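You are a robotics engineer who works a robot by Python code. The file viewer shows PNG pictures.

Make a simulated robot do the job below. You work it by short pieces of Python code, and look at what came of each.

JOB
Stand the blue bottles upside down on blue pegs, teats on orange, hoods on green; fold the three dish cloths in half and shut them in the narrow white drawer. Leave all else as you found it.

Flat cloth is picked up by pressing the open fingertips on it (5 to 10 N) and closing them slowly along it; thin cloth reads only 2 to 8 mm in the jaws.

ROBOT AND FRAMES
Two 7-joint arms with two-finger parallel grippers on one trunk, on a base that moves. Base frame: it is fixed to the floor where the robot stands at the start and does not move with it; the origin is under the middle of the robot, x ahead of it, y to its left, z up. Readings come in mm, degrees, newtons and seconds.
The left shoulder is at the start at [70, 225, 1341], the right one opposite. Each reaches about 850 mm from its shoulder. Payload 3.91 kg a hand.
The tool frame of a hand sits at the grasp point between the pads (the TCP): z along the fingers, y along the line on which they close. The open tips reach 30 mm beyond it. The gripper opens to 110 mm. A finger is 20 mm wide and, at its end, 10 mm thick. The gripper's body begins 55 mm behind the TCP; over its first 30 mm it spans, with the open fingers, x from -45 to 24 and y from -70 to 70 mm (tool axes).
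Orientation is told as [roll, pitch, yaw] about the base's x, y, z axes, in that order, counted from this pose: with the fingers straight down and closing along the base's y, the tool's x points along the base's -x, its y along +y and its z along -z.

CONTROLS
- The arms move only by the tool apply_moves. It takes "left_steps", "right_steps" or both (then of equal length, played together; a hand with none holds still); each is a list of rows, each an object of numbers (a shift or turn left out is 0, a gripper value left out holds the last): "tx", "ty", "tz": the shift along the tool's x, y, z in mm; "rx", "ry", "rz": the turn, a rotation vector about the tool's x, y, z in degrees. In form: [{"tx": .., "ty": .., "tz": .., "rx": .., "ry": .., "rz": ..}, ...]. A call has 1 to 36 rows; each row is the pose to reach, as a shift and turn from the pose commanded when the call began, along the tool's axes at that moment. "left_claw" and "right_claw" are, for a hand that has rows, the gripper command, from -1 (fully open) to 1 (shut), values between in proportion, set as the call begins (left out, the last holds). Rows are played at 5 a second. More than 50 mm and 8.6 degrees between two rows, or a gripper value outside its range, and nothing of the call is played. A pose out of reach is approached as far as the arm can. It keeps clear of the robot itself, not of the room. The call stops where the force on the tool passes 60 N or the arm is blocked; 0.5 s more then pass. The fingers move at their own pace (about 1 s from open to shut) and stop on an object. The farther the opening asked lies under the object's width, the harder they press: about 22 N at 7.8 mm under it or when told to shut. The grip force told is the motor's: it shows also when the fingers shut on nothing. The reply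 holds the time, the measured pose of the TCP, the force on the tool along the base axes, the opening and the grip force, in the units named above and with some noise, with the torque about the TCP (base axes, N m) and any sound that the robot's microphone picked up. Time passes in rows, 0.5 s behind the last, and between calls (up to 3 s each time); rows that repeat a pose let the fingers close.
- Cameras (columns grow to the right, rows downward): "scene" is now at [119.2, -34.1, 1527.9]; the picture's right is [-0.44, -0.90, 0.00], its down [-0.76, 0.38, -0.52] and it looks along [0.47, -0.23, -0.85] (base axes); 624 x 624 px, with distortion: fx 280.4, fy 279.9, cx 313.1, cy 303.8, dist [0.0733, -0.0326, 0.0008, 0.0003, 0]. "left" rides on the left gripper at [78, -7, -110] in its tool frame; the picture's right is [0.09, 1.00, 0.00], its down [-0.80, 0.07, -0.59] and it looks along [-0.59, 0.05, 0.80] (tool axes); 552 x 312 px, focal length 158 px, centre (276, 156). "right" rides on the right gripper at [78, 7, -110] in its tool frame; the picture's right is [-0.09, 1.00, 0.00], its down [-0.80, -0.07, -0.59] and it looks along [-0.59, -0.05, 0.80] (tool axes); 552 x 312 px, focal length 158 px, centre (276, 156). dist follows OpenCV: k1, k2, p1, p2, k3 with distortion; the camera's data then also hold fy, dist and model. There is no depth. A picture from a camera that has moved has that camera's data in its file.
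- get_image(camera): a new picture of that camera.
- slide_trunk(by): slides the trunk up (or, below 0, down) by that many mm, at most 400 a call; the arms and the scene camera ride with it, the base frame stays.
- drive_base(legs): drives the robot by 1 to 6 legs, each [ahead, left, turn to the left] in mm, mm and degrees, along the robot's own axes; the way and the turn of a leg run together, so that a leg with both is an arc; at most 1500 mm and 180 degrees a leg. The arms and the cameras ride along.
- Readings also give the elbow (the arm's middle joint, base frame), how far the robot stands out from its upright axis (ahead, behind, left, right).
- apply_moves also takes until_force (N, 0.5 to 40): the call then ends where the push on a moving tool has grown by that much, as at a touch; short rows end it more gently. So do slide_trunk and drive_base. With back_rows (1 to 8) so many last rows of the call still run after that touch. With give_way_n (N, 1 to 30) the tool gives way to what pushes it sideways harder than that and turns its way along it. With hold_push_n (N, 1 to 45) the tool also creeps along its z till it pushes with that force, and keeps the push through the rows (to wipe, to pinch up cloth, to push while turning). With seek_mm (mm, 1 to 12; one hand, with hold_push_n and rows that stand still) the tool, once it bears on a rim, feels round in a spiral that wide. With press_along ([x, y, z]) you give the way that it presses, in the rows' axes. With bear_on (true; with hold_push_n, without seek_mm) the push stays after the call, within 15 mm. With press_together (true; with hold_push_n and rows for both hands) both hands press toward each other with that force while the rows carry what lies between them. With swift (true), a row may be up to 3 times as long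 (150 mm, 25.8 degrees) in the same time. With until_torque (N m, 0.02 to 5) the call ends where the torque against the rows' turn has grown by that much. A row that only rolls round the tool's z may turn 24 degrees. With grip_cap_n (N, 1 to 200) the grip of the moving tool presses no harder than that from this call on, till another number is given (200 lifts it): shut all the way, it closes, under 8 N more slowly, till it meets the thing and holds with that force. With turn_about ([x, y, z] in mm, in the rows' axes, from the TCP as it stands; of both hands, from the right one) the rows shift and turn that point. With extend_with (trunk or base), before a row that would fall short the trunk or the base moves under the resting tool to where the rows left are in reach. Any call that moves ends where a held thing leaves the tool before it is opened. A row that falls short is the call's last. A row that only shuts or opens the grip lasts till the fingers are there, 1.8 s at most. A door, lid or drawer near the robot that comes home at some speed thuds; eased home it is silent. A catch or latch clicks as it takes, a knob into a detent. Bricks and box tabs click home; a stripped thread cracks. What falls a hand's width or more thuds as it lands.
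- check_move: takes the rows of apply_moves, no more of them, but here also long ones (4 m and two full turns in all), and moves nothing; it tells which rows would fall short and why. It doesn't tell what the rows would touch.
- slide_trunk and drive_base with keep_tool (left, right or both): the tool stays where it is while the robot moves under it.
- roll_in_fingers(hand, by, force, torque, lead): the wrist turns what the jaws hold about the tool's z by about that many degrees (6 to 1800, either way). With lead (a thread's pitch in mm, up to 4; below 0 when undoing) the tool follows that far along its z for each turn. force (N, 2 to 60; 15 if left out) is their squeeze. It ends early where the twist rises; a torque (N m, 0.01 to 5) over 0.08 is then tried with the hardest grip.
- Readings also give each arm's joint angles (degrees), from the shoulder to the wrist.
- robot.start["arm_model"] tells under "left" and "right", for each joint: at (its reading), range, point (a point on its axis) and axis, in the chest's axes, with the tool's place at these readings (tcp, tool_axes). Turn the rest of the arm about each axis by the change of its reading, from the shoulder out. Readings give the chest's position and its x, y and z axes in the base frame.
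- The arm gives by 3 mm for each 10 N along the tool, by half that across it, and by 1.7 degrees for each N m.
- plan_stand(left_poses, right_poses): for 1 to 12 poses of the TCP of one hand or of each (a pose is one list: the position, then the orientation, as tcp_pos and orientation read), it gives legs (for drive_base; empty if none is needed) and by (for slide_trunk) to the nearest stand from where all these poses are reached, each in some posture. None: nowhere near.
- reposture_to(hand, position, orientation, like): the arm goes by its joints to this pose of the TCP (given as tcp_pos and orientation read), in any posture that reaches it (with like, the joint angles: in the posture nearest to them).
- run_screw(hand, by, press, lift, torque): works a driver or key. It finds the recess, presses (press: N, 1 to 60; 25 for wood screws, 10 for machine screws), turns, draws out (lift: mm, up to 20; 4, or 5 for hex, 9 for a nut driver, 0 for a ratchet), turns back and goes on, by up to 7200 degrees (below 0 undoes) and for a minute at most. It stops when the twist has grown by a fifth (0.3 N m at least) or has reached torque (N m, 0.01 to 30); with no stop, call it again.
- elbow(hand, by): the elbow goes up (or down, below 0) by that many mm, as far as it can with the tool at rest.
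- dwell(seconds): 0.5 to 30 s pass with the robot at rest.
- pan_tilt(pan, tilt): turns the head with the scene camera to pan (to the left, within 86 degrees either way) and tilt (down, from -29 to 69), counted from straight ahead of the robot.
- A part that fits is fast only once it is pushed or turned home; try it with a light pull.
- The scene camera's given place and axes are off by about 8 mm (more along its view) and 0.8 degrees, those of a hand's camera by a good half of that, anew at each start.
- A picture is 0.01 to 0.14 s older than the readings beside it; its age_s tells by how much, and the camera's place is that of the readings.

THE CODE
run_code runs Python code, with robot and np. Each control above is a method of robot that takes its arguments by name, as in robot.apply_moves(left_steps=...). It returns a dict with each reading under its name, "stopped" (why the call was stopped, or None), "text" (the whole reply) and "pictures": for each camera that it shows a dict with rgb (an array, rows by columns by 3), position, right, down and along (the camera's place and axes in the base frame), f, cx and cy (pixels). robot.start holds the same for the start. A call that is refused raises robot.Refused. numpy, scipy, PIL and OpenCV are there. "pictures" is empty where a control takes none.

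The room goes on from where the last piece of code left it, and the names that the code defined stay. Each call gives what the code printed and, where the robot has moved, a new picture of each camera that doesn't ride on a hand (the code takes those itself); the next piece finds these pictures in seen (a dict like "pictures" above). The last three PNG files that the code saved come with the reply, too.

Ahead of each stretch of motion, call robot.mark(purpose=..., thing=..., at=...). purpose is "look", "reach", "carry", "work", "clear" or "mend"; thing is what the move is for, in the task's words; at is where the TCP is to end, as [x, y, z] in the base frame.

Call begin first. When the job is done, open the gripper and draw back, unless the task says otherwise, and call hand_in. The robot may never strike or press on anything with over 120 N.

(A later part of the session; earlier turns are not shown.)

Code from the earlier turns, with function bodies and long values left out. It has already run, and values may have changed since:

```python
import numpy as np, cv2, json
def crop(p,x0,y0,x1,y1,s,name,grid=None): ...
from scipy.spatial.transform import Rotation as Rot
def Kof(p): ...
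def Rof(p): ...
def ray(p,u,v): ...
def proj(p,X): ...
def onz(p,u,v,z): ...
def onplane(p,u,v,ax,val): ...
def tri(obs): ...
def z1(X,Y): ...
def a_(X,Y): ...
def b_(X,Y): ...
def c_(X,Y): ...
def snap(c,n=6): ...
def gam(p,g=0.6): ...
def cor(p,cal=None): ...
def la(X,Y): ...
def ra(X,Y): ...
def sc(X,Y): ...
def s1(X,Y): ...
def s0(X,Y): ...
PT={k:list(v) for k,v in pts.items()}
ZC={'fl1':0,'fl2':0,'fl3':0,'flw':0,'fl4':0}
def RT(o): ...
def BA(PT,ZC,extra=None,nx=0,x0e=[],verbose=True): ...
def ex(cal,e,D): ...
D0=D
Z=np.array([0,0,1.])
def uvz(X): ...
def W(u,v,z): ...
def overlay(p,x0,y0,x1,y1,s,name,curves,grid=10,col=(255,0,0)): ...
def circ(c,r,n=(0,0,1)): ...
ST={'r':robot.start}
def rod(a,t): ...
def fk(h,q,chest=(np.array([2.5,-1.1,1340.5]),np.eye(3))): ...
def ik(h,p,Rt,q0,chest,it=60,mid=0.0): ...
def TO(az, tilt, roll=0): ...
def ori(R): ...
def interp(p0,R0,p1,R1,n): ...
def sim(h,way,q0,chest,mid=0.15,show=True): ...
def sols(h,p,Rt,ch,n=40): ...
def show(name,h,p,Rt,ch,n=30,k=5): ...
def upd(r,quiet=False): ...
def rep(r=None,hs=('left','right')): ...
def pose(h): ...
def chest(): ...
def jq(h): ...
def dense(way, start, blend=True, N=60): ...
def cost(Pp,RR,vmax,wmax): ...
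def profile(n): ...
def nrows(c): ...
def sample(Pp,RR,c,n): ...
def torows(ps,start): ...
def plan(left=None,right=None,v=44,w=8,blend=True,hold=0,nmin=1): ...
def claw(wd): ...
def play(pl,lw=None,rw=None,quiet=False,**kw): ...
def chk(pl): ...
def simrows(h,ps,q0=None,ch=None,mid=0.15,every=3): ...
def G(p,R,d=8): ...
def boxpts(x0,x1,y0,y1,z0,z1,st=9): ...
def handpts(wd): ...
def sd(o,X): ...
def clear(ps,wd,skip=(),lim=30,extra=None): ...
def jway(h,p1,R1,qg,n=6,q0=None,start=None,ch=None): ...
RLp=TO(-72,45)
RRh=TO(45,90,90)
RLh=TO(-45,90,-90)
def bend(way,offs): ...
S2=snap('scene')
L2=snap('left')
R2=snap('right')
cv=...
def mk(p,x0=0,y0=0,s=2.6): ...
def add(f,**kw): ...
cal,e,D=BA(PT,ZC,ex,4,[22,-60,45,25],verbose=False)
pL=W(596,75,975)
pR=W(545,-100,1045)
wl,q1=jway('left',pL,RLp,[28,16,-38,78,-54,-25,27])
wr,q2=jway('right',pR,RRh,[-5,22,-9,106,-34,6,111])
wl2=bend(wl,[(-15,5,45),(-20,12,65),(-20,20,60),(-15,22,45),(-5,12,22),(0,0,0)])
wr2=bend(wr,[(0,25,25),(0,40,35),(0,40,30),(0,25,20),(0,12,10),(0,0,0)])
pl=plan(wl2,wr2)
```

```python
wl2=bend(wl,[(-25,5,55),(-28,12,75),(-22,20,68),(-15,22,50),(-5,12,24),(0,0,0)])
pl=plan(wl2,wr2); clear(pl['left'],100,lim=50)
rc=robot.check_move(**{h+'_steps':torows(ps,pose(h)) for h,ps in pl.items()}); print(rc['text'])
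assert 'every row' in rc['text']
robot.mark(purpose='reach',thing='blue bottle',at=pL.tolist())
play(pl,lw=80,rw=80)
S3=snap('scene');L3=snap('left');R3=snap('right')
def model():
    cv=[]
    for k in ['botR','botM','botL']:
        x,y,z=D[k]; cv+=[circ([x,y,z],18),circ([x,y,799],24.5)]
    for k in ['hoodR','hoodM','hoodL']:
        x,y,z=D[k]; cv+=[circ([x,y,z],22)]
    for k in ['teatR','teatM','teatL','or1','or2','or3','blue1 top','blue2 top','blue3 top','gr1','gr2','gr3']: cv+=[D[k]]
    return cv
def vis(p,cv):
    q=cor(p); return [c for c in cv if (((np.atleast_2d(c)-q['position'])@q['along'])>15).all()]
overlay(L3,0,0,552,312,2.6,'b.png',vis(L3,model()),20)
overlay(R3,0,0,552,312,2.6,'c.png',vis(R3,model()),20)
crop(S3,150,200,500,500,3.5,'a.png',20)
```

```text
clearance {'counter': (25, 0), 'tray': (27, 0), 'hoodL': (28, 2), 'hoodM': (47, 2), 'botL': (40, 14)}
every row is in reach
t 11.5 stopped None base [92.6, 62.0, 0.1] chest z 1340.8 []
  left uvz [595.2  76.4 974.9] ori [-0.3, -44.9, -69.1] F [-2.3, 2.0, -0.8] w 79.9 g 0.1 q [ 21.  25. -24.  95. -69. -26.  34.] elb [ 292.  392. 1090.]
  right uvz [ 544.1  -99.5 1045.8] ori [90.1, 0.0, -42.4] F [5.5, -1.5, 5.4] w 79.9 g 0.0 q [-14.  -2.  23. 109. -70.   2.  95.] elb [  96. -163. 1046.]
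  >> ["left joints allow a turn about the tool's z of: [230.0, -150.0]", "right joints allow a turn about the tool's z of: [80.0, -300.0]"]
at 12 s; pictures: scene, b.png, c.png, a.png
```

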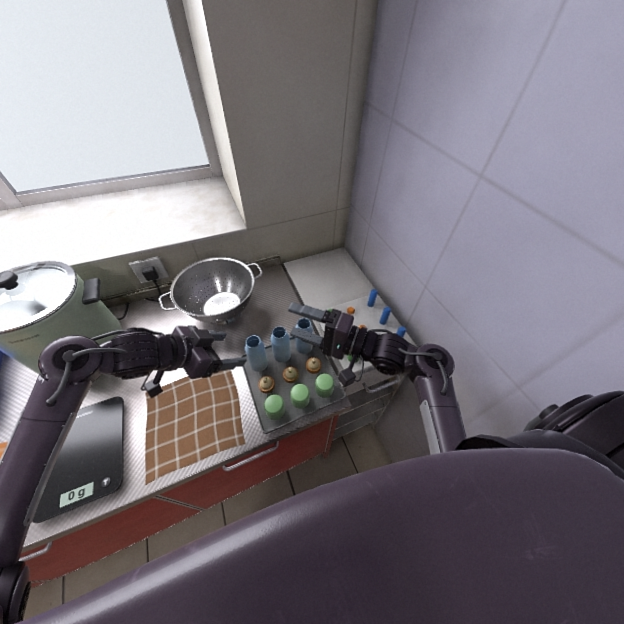

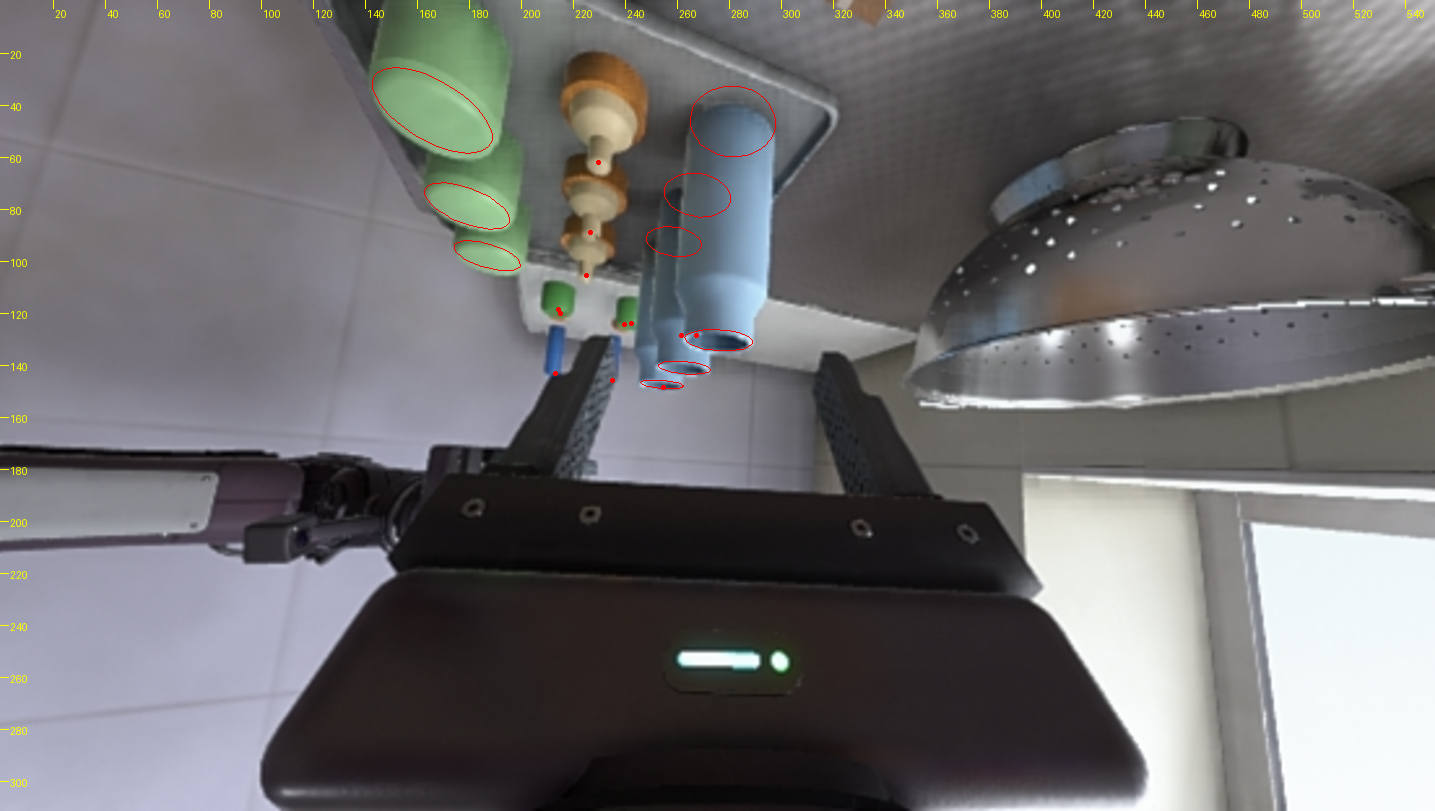

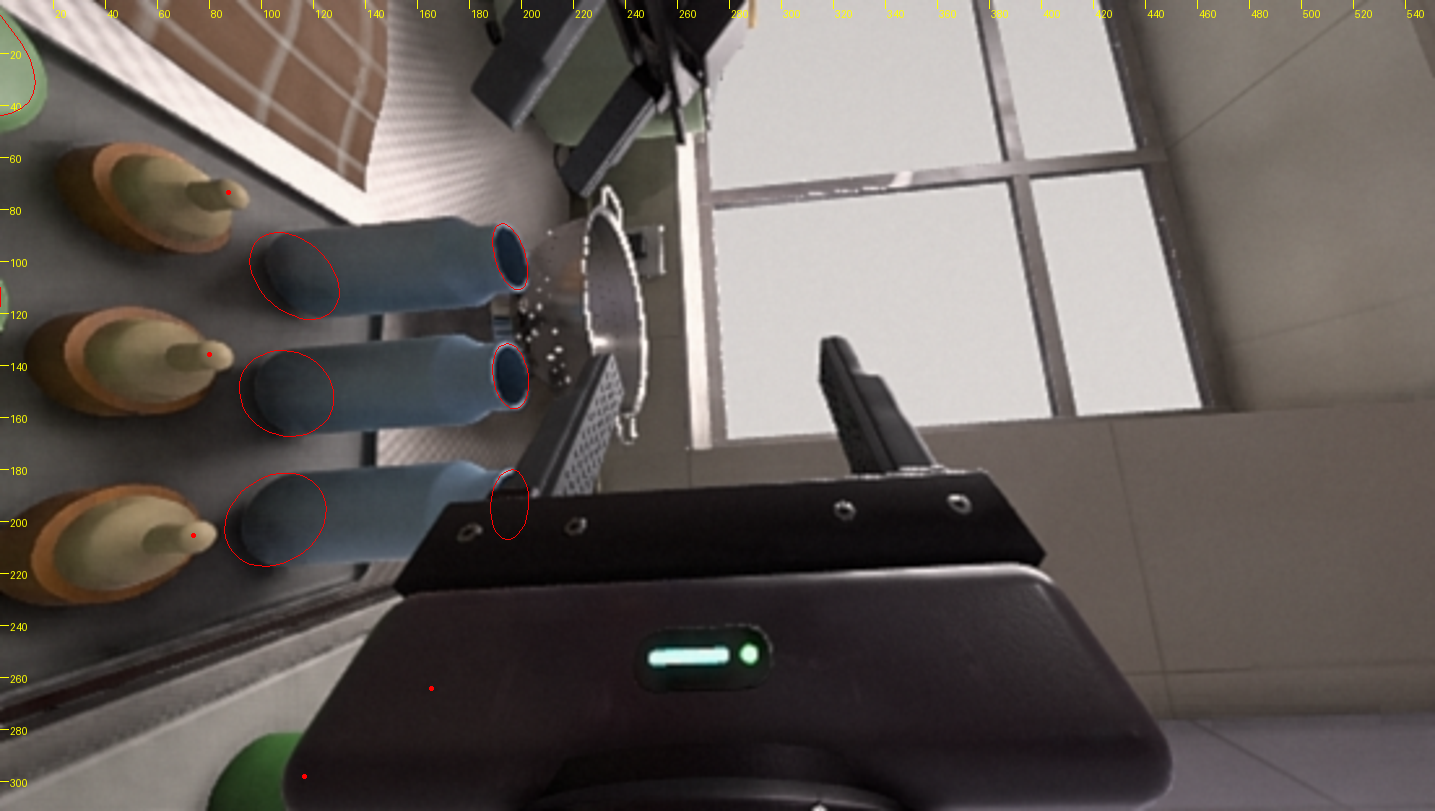

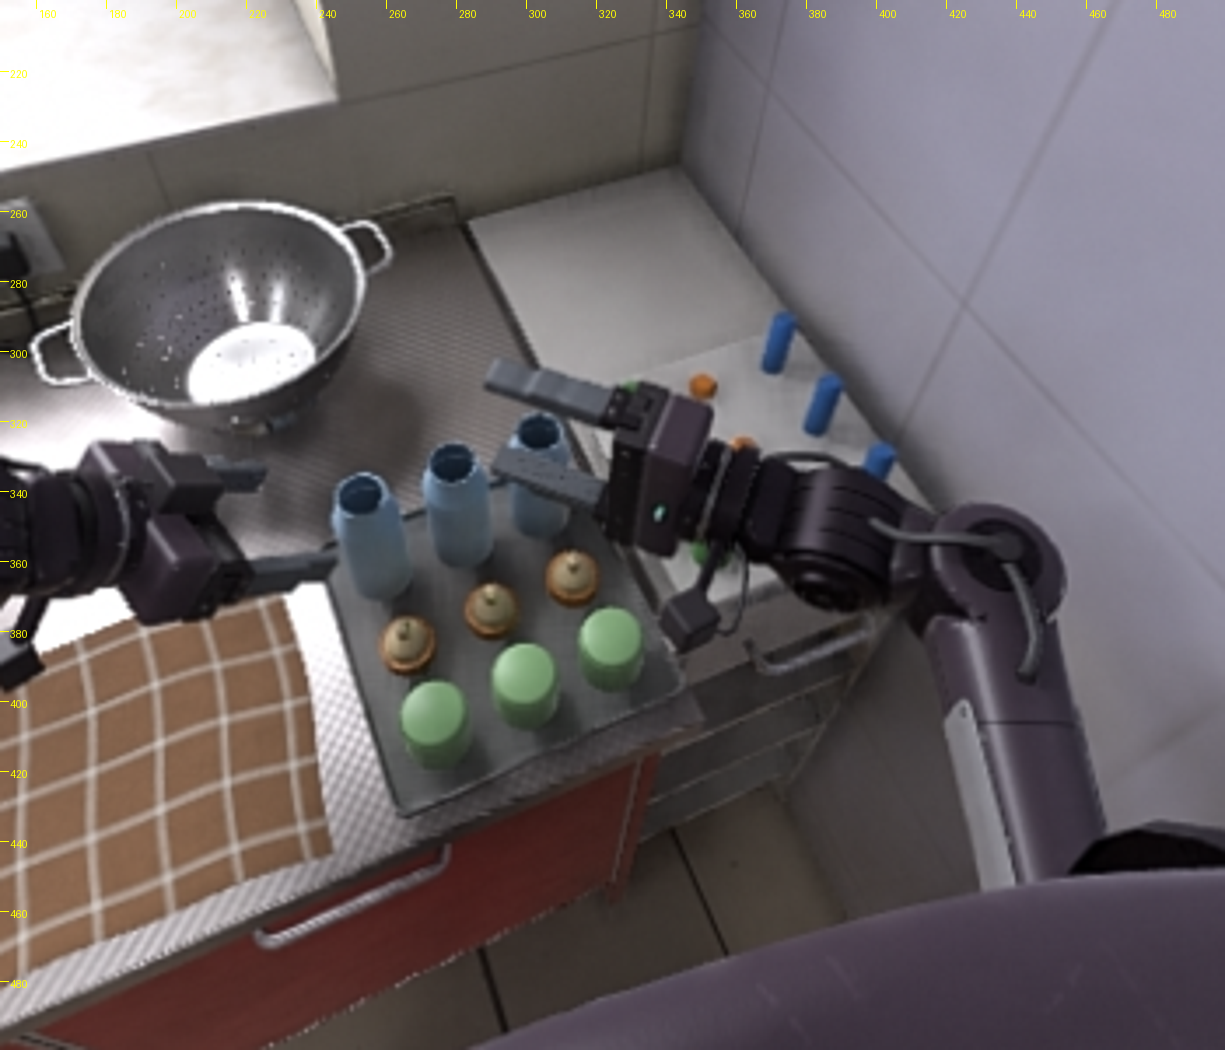

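```python
cv=[]
x,y,z=D['botL']; cv+=[circ([x,y,z],18),circ([x,y,803],23),circ([x,y,905],24.5),circ([x,y,915],18)]
x,y,z=D['teatL']; cv+=[circ([x,y,803],21),circ([x,y,819],21),D['teatL']]
x,y,z=D['hoodL']; cv+=[circ([x,y,803],23),circ([x,y,850],23)]
overlay(gam(L3,.8),130,0,330,160,7,'a.png',cv)
for k in ['teatM','teatR']:
    x,y,z=D[k]; cv+=[circ([x,y,803],21),circ([x,y,819],21),D[k]]
overlay(gam(R3,.7),0,30,220,240,6,'b.png',cv)
```

```text
at 12 s; pictures: a.png, b.png
```

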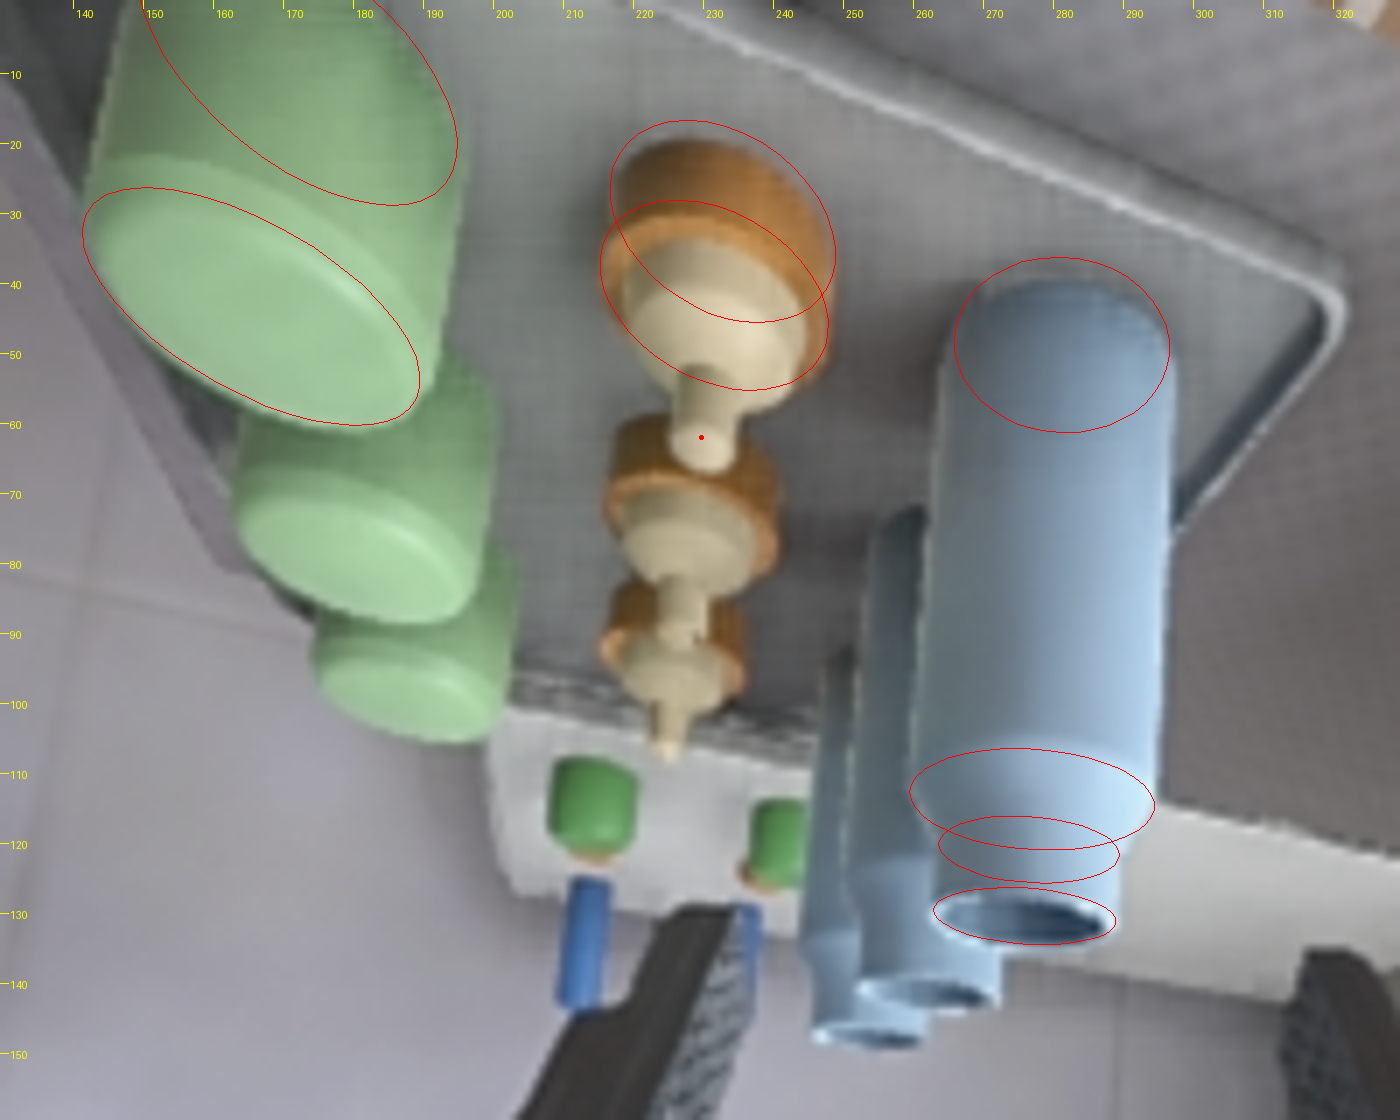

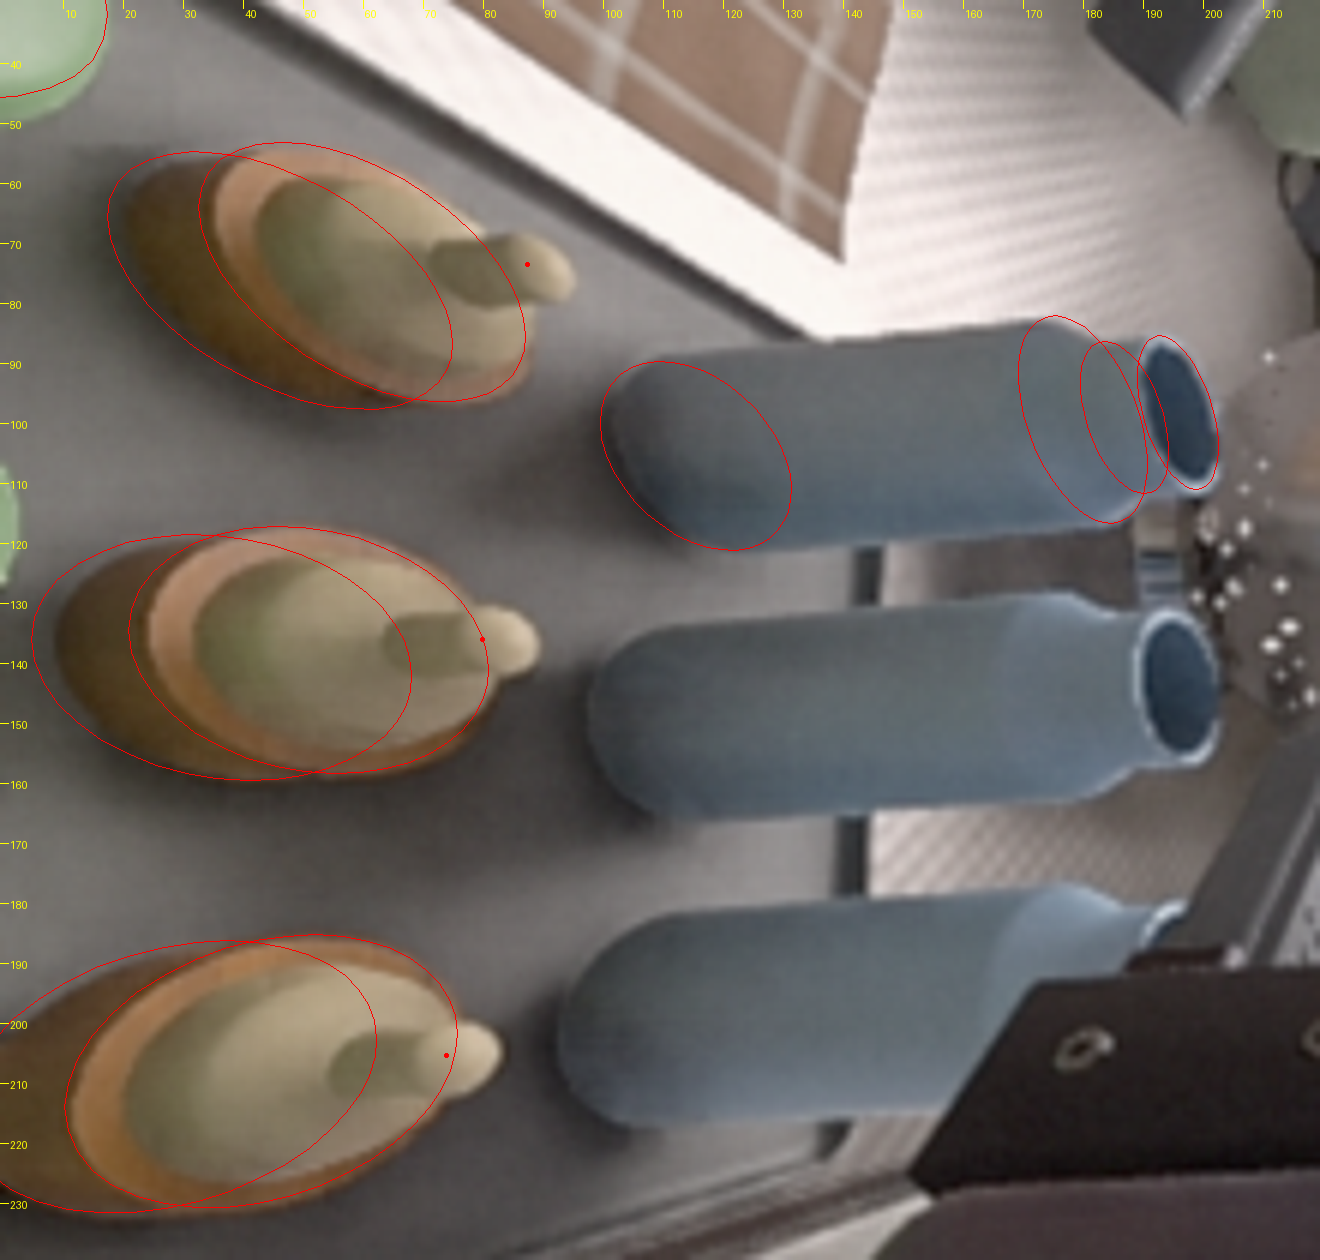

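```python
add(mk(L3,130,0,7),botL=(1025,916),botM=(931,994),botR=(869,1036),teatL=(703,445),teatR=(668,748),hoodL=(251,305),hoodM=(355,570),hoodR=(403,705),gr1=(591,838),blue1_top=(579,1004))
add(mk(R3,0,30,6),botL=(1180,414),botM=(1178,687),teatL=(540,270),teatM=(503,640),teatR=(465,1058),br_br=(842,263))
cal,e,D=BA(PT,ZC,ex,4,[22,-60,45,25],verbose=False); CAL={k:v.copy() for k,v in cal.items()}
for c in cal: print(c,np.array2string(cal[c],precision=2))
for k in D:
    if k[:3] in('bot','blu','tea','hoo','cou','br ') or k[:2] in('or','gr'): print(k,uvz(D[k]))
def bz(k,z): X=D[k].copy(); X[2]=z; return X
g=G(bz('botL',888),RLp,10)
pl=plan([(g[0]-45*RLp[:,2]+8*Z,RLp),g],v=30)
clear(pl['left'],80,lim=40)
robot.mark(purpose='reach',thing='blue bottle',at=g[0].tolist())
play(pl)
L4=snap('left',3); overlay(L4,0,0,552,312,2.6,'b.png',vis(L4,model()),20)
```

```text
scene [ 5.26  3.79 -9.78 -0.54  0.9  -0.24]
left [ 0.39 -3.21 -6.48 -0.39 -0.15  0.27]
right [ 0.85 -2.28 -7.61  0.18  0.11  0.06]
blue1 top [ 530.  -396.2  881.2]
blue1 base [ 529.1 -396.6  817. ]
blue2 top [ 607.8 -396.3  881.1]
blue2 base [ 607.3 -397.   816.4]
blue3 top [ 684.2 -395.9  880.9]
or1 [ 530.1 -321.2  820.2]
teatR [ 551.8 -132.7  848.2]
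teatM [550.  -63.1 847.9]
teatL [548.6   6.5 848.3]
hoodR [ 480.3 -132.9  849.5]
hoodM [479.8 -64.2 851.5]
counter corner [ 418.7 -182.3  798.9]
br fr [435.6  95.7 799.9]
br fl [440.5 312.7 800.3]
br bl [659.3 305.5 799.9]
br br [652.2  89.  800.4]
gr1 [ 529.6 -248.3  841.3]
gr2 [ 607.  -248.3  841.1]
gr3 [ 684.7 -248.5  841.3]
or2 [ 607.7 -321.5  820.3]
or3 [ 685.7 -321.5  820.2]
botR [ 621.4 -131.4  928.9]
botM [620.3 -61.8 928.8]
botL [618.8   8.2 928.3]
hoodL [476.9   6.6 848.5]
clearance {'botL': (15, 4), 'botM': (23, 4), 'teatL': (39, 4)}
t 13.2 stopped None base [92.6, 62.0, 0.1] chest z 1340.8 []
  left uvz [616.1  13.9 895.1] ori [0.1, -45.1, -69.5] F [-1.4, 0.4, 0.7] w 79.9 g 0.1 q [ 24.  15. -33.  76. -54. -25.  19.] elb [ 306.  342. 1080.]
  right uvz [ 544.7  -99.3 1046. ] ori [90.1, 0.0, -42.4] F [5.7, -1.0, 5.6] w 79.9 g 0.0 q [-14.  -2.  23. 109. -70.   2.  95.] elb [  97. -163. 1045.]
  >> ["left joints allow a turn about the tool's z of: [260.0, -120.0]"]
at 13 s; pictures: scene, b.png
```

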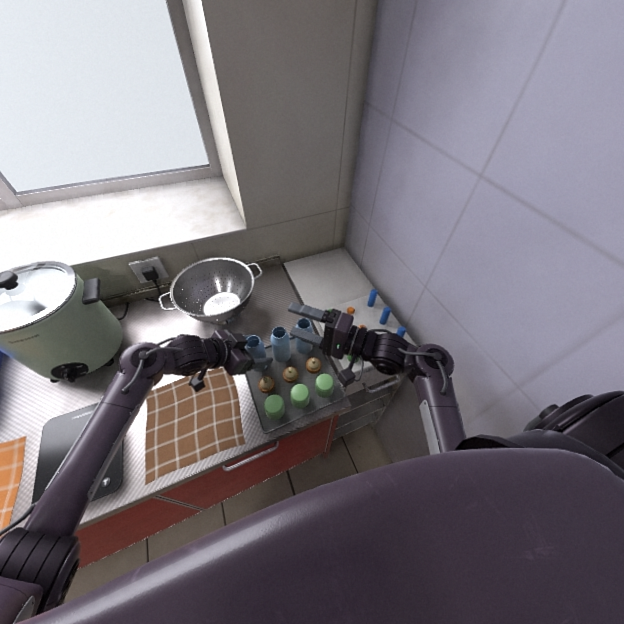

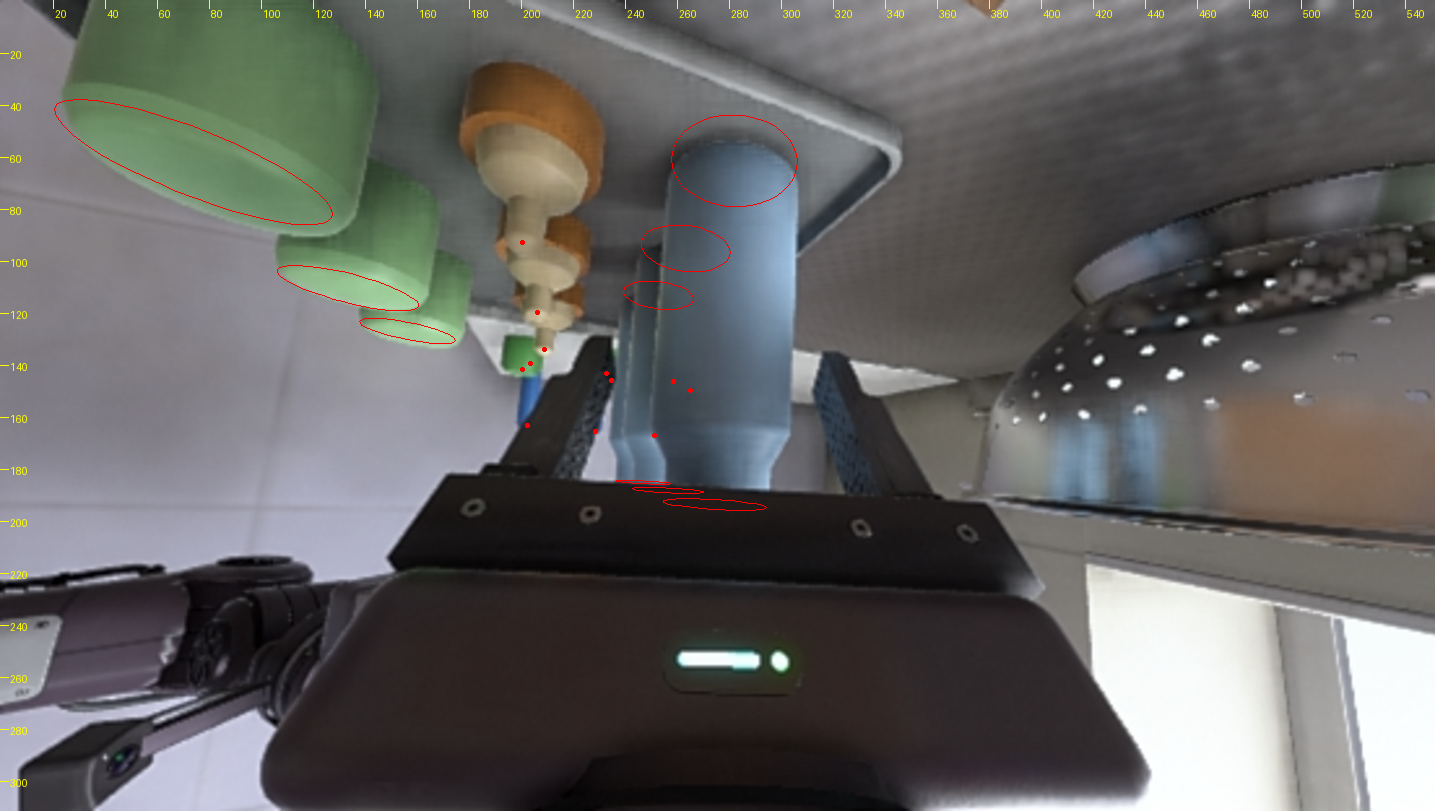

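```python
def fing(h,wd=None):
    p,R=pose(h); wd=wd or ST['r'][h+'_width']; cv=[]
    for s in(1,-1):
        cv.append(p+np.array([[10,s*wd/2,-30],[10,s*wd/2,30],[-10,s*wd/2,30],[-10,s*wd/2,-30]])@R.T)
        cv.append(p+np.array([[10,s*wd/2,30],[10,s*(wd/2+10),30],[10,s*(wd/2+10),10]])@R.T)
    return cv
x,y,z=D['botL']
overlay(gam(L4,.8),180,40,380,210,6.5,'b.png',fing('left')+[circ([x,y,904],24.5),circ([x,y,812],24.5),circ([x,y,888],24.5),np.array([[x,y,805],[x,y,929]])])
```

```text
at 13 s; pictures: b.png
```

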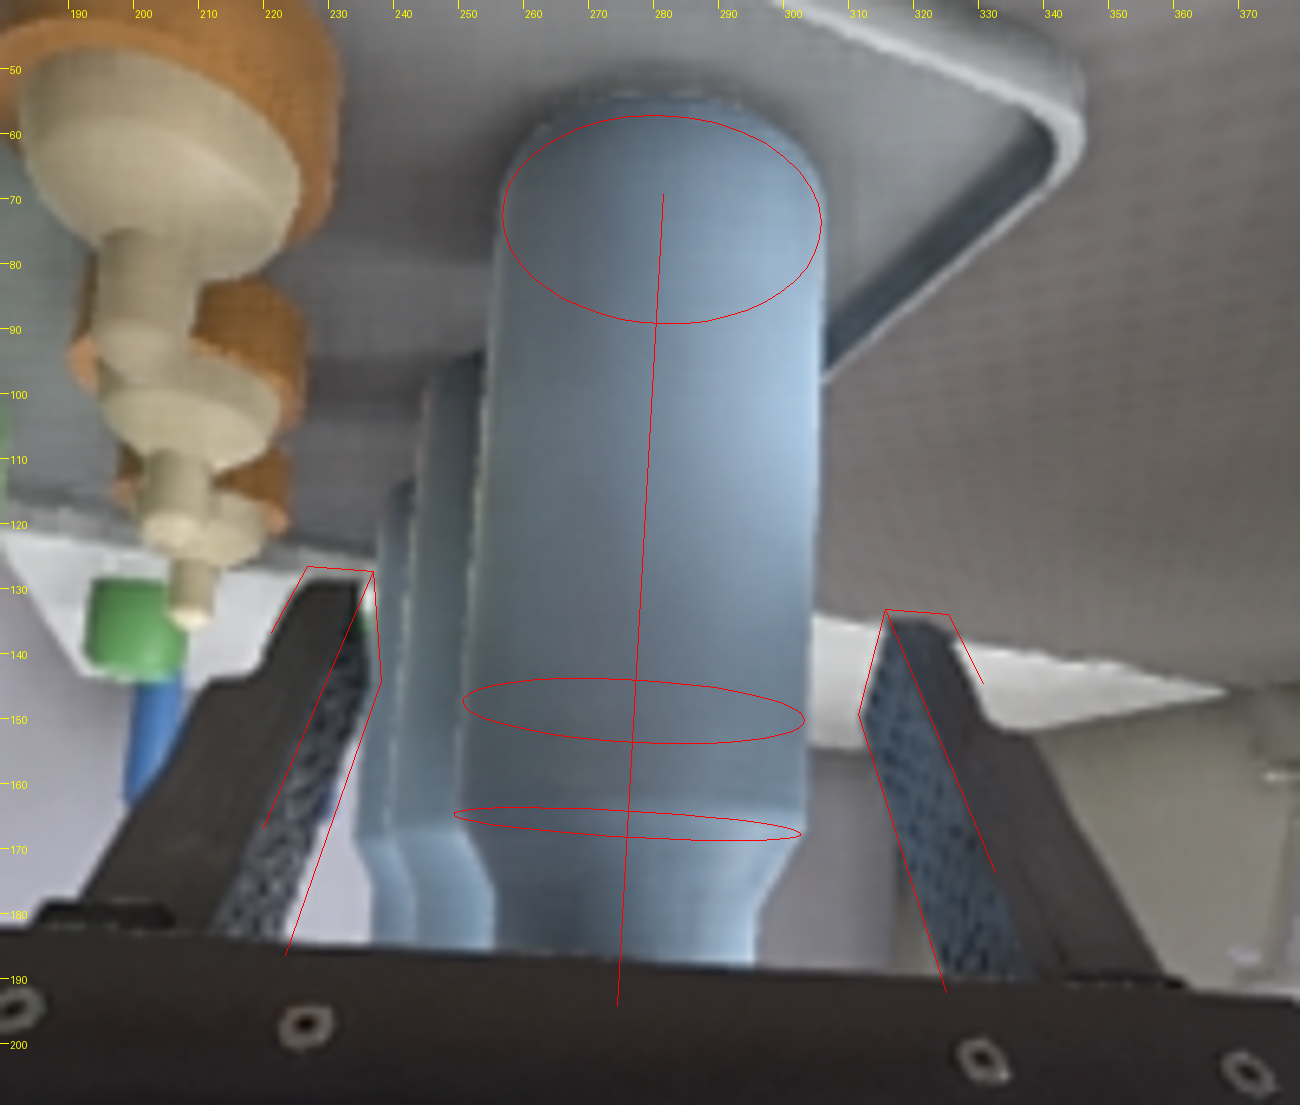

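```python
Z0=[{'tx':0}]
def grip(h,wd,**kw):
    return upd(robot.apply_moves(**{h+'_steps':Z0,h+'_claw':claw(wd)},**kw),True)
def cylpts(c0,ax,r,L):
    return np.vstack([circ(np.array(c0)+np.array(ax)*s,r,ax)[::3] for s in np.linspace(0,L,10)])
AXT=np.array([1,0,1])/np.sqrt(2)
BOTL=cylpts(np.array([0,0,10])-41*AXT,AXT,25,124)   # in left tool frame
BOTR=cylpts(np.array([0,0,10])-23*AXT,AXT,25,124)   # in right tool frame
def handgap(psL,wl,psR,wr,exL=None,exR=None):
    from scipy.spatial import cKDTree
    A=handpts(wl);B=handpts(wr)
    if exL is not None: A=np.vstack([A,exL])
    if exR is not None: B=np.vstack([B,exR])
    d=[cKDTree(pa+A@Ra.T).query(pb+B@Rb.T)[0].min() for (pa,Ra),(pb,Rb) in zip(psL,psR)]
    print('hand gap %.0f at row %d'%(min(d),np.argmin(d)))
grip('left',36); rep(hs=['left'])
HL=G(W(620,40,1045),RLh,10); HR=G(W(620,-20,1045),RRh,10)
def to_handover():
    p,R=pose('left'); up=(p+W(-3,8,65),R)
    w,q1=jway('left',*HL,[-3,16,-23,107,-17,-3,105],q0=ik('left',*up,jq('left'),chest())[0],start=up,n=5)
    return [(p+W(0,0,20),R),up]+w
pl=plan(to_handover())
simrows('left',pl['left']); clear(pl['left'],50,skip=['botL'],extra=BOTL,lim=50); handgap(pl['left'],50,[pose('right')]*40,80,BOTL); chk(pl)
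```

```text
t 14.3 stopped None base [92.6, 62.0, 0.1] chest z 1340.8 []
  left uvz [616.6  14.2 895.4] ori [-0.1, -45.0, -69.7] F [-2.1, 0.7, -0.6] w 47.9 g 22.3 q [ 24.  15. -33.  76. -54. -25.  19.] elb [ 308.  342. 1081.]
  >> ['left_mean force: [-1.9, 0.68, -0.44]', 'right_mean force: [5.66, -1.11, 5.62]', "left joints allow a turn about the tool's z of: [260.0, -120.0]"]
0 [616.6  14.2 912.1] [ 27.  18. -38.  78. -54. -23.  25.] dq 6 err 0 elb [ 322.  356. 1091.] wr [ 576.  142. 1046.]
3 [611.7  14.3 967.2] [ 32.  28. -46.  89. -50. -16.  49.] dq 6 err 0 elb [ 333.  399. 1116.] wr [ 564.  153. 1088.]
6 [611.    1.4 978.6] [ 25.  28. -44.  92. -39. -12.  64.] dq 5 err 0 elb [ 308.  402. 1102.] wr [ 547.  153. 1073.]
9 [611.9   1.2 995.8] [ 17.  26. -38.  96. -31.  -9.  76.] dq 4 err 0 elb [ 271.  398. 1082.] wr [ 528.  159. 1062.]
12 [ 613.6   12.1 1015.8] [  7.  23. -31.  99. -25.  -5.  88.] dq 4 err 0 elb [ 229.  384. 1064.] wr [ 509.  166. 1053.]
15 [ 613.6   36.1 1037.5] [ -2.  18. -23. 103. -21.  -0.  99.] dq 4 err 0 elb [ 182.  363. 1052.] wr [ 487.  177. 1046.]
17 [ 612.9   47.1 1045. ] [ -6.  16. -21. 104. -19.   1. 103.] dq 1 err 0 elb [ 166.  355. 1050.] wr [ 479.  181. 1045.]
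clearance {'counter': (26, 0), 'tray': (16, 0), 'colander': (46, 0), 'botM': (-21, 6), 'teatL': (25, 0), 'botR': (29, 8)}
hand gap 17 at row 12
18 rows: every row is in reach
at 14 s; pictures: scene
```

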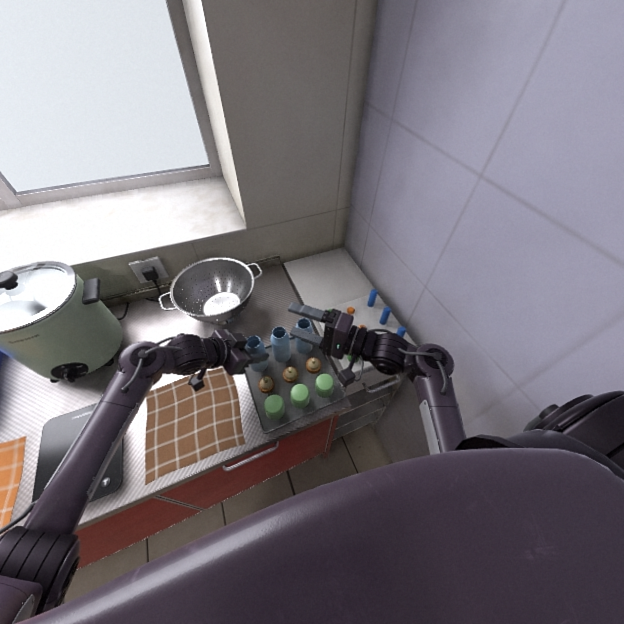

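```python
def slerp(Ra,Rb,s): return Rot.from_rotvec(Rot.from_matrix(Rb@Ra.T).as_rotvec()*s).as_matrix()@Ra
def to_handover():
    p,R=pose('left'); u,v,z=uvz(p); uh,vh,zh=uvz(HL[0])
    return [(p+W(0,3,25),R),(W(u,v+.3*(vh+15-v),z+85),slerp(R,RLh,.12)),(W(u*.5+uh*.5,v+.8*(vh+15-v),zh-12),slerp(R,RLh,.45)),HL]
pl=plan(to_handover())
simrows('left',pl['left']); clear(pl['left'],50,skip=['botL'],extra=BOTL,lim=50); handgap(pl['left'],50,[pose('right')]*40,80,BOTL); chk(pl)
```

```text
0 [616.6  16.1 911.9] [ 27.  19. -38.  78. -54. -23.  25.] dq 6 err 0 elb [ 321.  357. 1091.] wr [ 576.  144. 1046.]
3 [616.5  33.8 994.7] [ 32.  31. -42.  91. -52.  -8.  55.] dq 8 err 0 elb [ 330.  416. 1124.] wr [ 573.  184. 1103.]
6 [ 615.1   50.9 1028.5] [ 26.  37. -40.  97. -42.   1.  74.] dq 5 err 0 elb [ 301.  445. 1125.] wr [ 558.  216. 1103.]
9 [ 614.2   52.4 1038.1] [ 15.  35. -32. 100. -34.   4.  86.] dq 4 err 0 elb [ 261.  437. 1100.] wr [ 535.  220. 1080.]
12 [ 613.5   51.2 1043.2] [  3.  26. -24. 102. -27.   3.  95.] dq 4 err 0 elb [ 212.  403. 1069.] wr [ 507.  208. 1059.]
15 [ 613.    47.7 1045. ] [ -5.  16. -20. 104. -21.   1. 102.] dq 3 err 0 elb [ 169.  357. 1050.] wr [ 481.  185. 1046.]
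16 [ 612.9   47.1 1045. ] [ -6.  15. -20. 104. -20.   1. 103.] dq 1 err 0 elb [ 165.  353. 1049.] wr [ 479.  181. 1045.]
clearance {'counter': (26, 0), 'tray': (16, 0), 'colander': (46, 0), 'botM': (17, 3), 'teatL': (25, 0)}
hand gap 47 at row 10
17 rows: every row is in reach
at 14 s; pictures: scene
```

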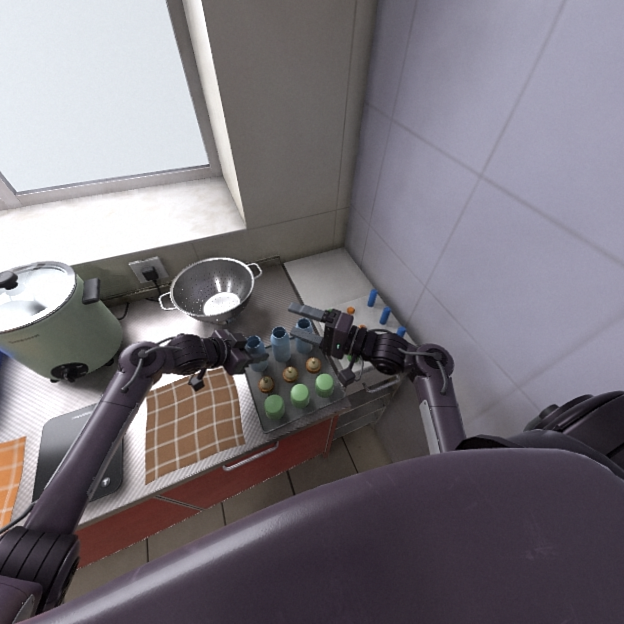

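```python
robot.mark(purpose='carry',thing='blue bottle',at=HL[0].tolist())
play(pl)
def botcurves(c_mouth,ax):  # ax: mouth -> base
    c=np.array(c_mouth); ax=np.array(ax)
    return [circ(c,18,ax),circ(c+25*ax,25,ax),circ(c+117*ax,25,ax),circ(c+124*ax,20,ax)]
def botL():
    p,R=pose('left'); return botcurves(p+R@(np.array([0,0,10])-41*AXT),R@AXT)
def botR():
    p,R=pose('right'); return botcurves(p+R@(np.array([0,0,10])+101*AXT),-R@AXT)
S5=snap('scene',3);L5=snap('left',3);R5=snap('right',3)
overlay(S5,170,250,370,420,6,'a.png',botL())
overlay(gam(L5,.8),120,0,430,220,4,'b.png',botL()+fing('left',50))
overlay(gam(R5,.8),120,0,430,220,4,'c.png',botL()+fing('right'))
```

```text
t 18.2 stopped None base [92.6, 62.0, 0.1] chest z 1340.4 []
  left uvz [ 612.2   46.9 1044.8] ori [-90.3, -0.2, 47.5] F [-0.8, -0.1, -1.2] w 47.9 g 22.6 q [-10.  -9.   1. 102. -45.  -7.  85.] elb [ 136.  236. 1045.]
  right uvz [ 545.   -99.5 1045.6] ori [90.1, 0.1, -42.4] F [5.4, -1.1, 5.8] w 79.9 g 0.1 q [-14.  -2.  23. 108. -70.   2.  96.] elb [  98. -163. 1045.]
  >> ["left joints allow a turn about the tool's z of: [300.0, 0.0]"]
at 18 s; pictures: scene, a.png, b.png, c.png
```

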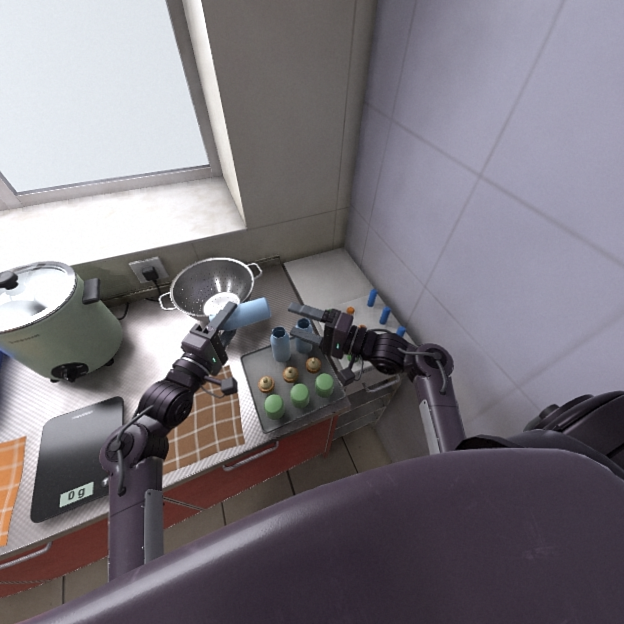

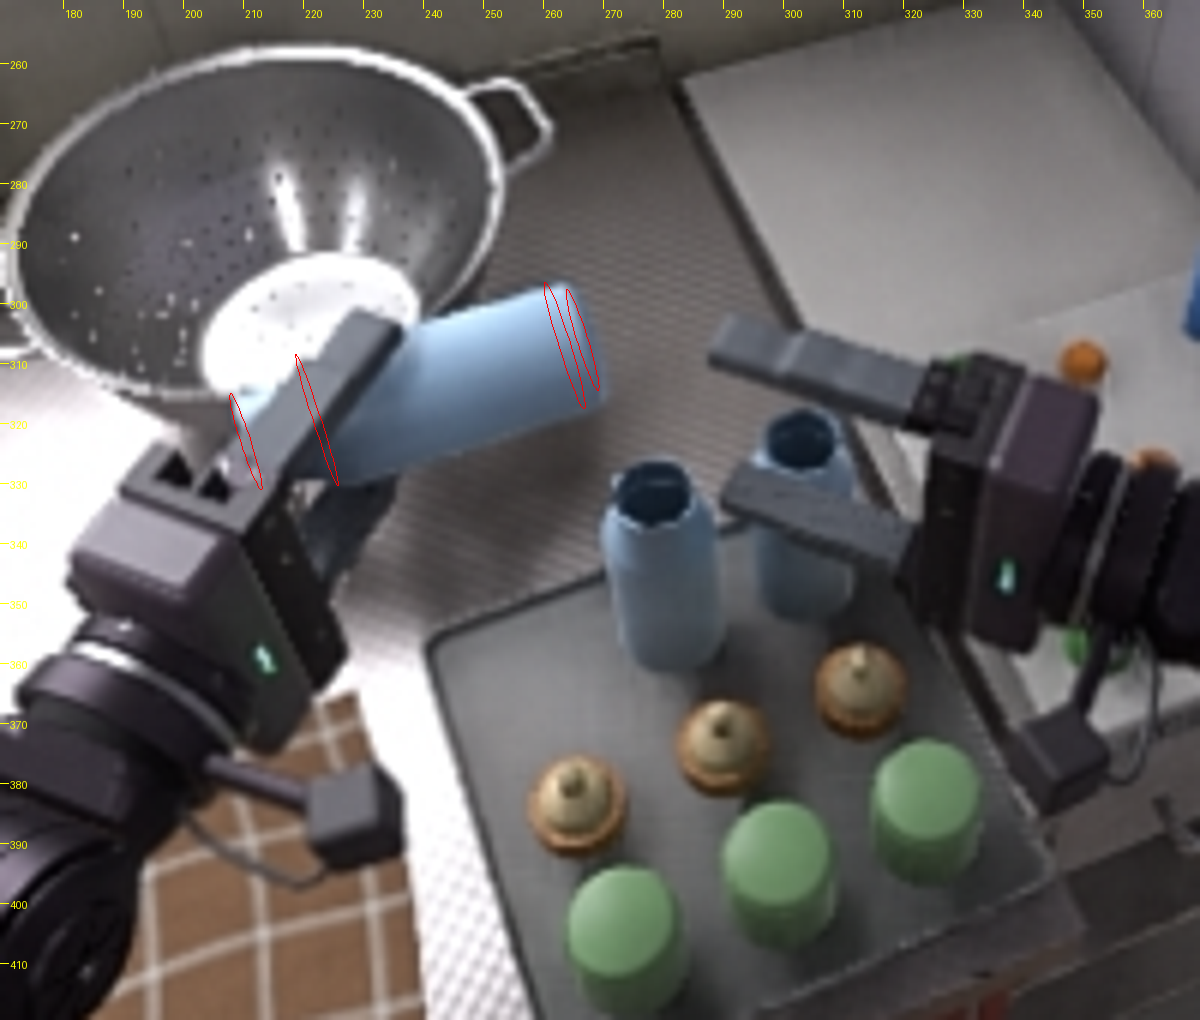

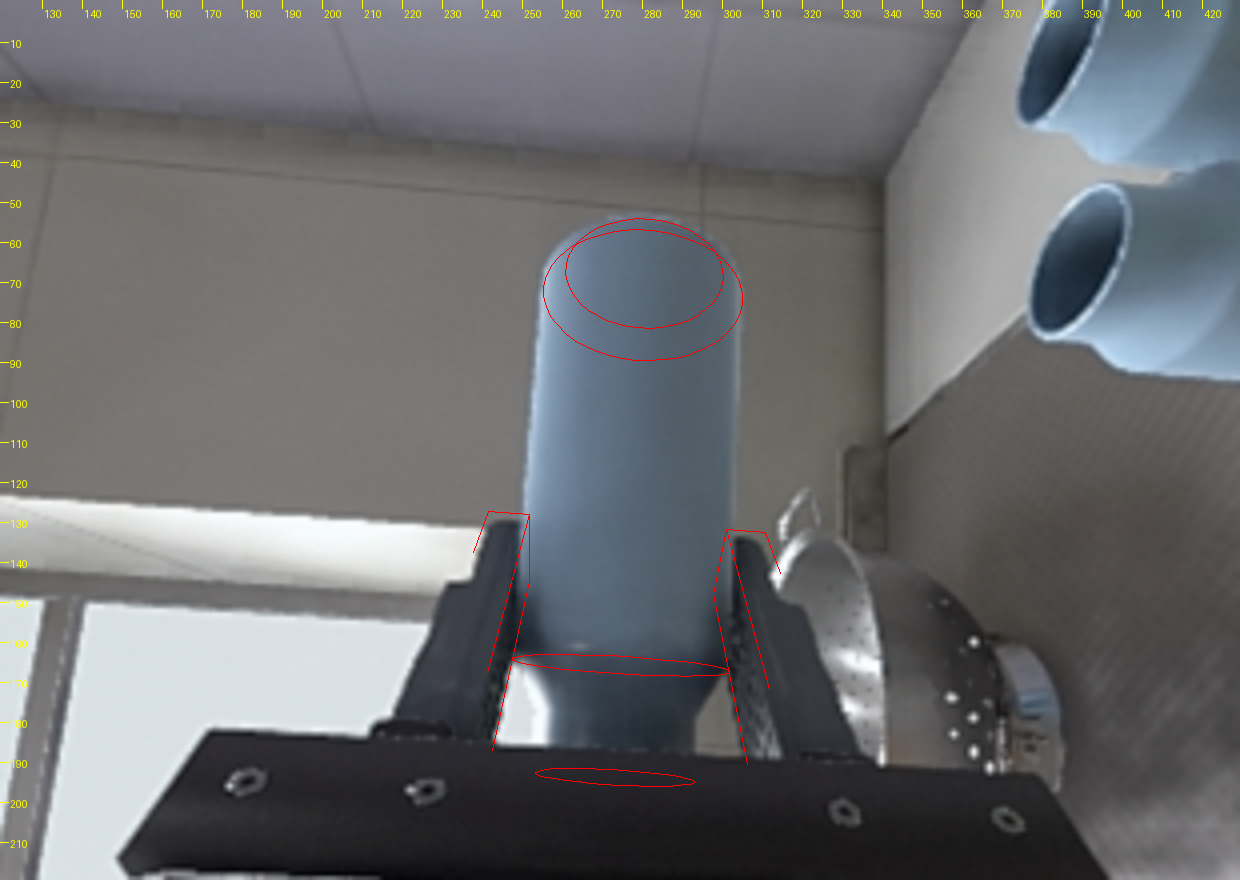

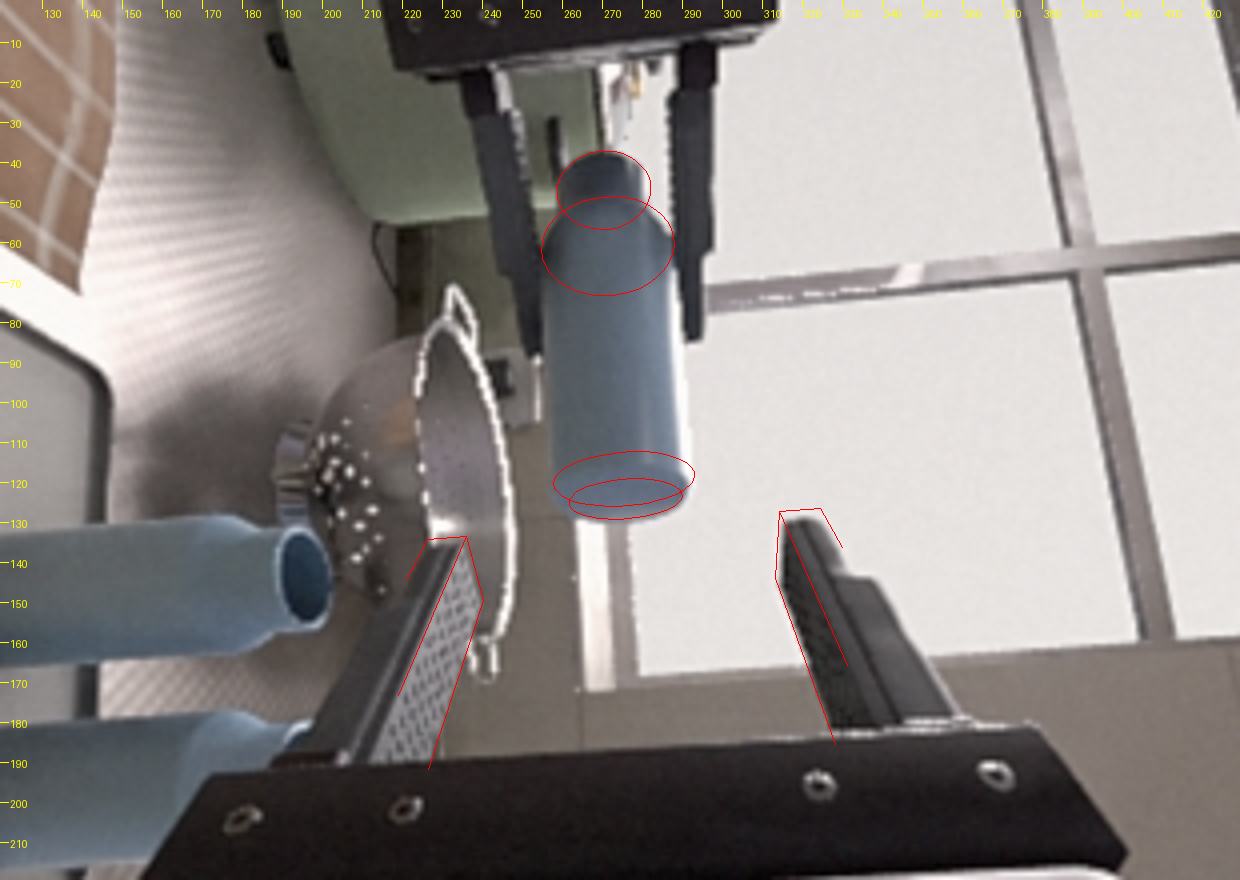

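```python
def right_take_pose():
    p,R=pose('left'); return G(p+R@(np.array([0,0,10])+60*AXT),RRh,10)
g=right_take_pose()
pl=plan(right=[(g[0]-35*RRh[:,2],RRh),g],v=30)
handgap([pose('left')]*40,50,pl['right'],80)
robot.mark(purpose='reach',thing='blue bottle',at=g[0].tolist())
play(pl)
R6=snap('right',3); overlay(gam(R6,.8),120,0,430,220,4,'c.png',botL()+fing('right'))
pa,Ra=pose('left');pb,Rb=pose('right'); print(Rb.T@(pa+Ra@(np.array([0,0,10])+60*AXT)-pb))
```

```text
hand gap 18 at row 4
t 19.6 stopped None base [92.6, 62.0, 0.1] chest z 1340.4 []
  left uvz [ 612.1   47.1 1045.2] ori [-90.3, -0.2, 47.5] F [-1.6, -0.1, -1.0] w 47.9 g 22.5 q [-10.  -9.   1. 103. -45.  -7.  85.] elb [ 136.  235. 1045.]
  right uvz [ 611.5  -27.2 1044.9] ori [90.1, 0.0, -42.4] F [5.1, -1.3, 6.4] w 79.9 g 0.0 q [ -5.  -7.  13. 100. -61.  -6.  90.] elb [ 147. -137. 1042.]
  >> ["right joints allow a turn about the tool's z of: [20.0, -300.0]"]
[-0.3  0.4 10.6]
at 20 s; pictures: scene, c.png
```

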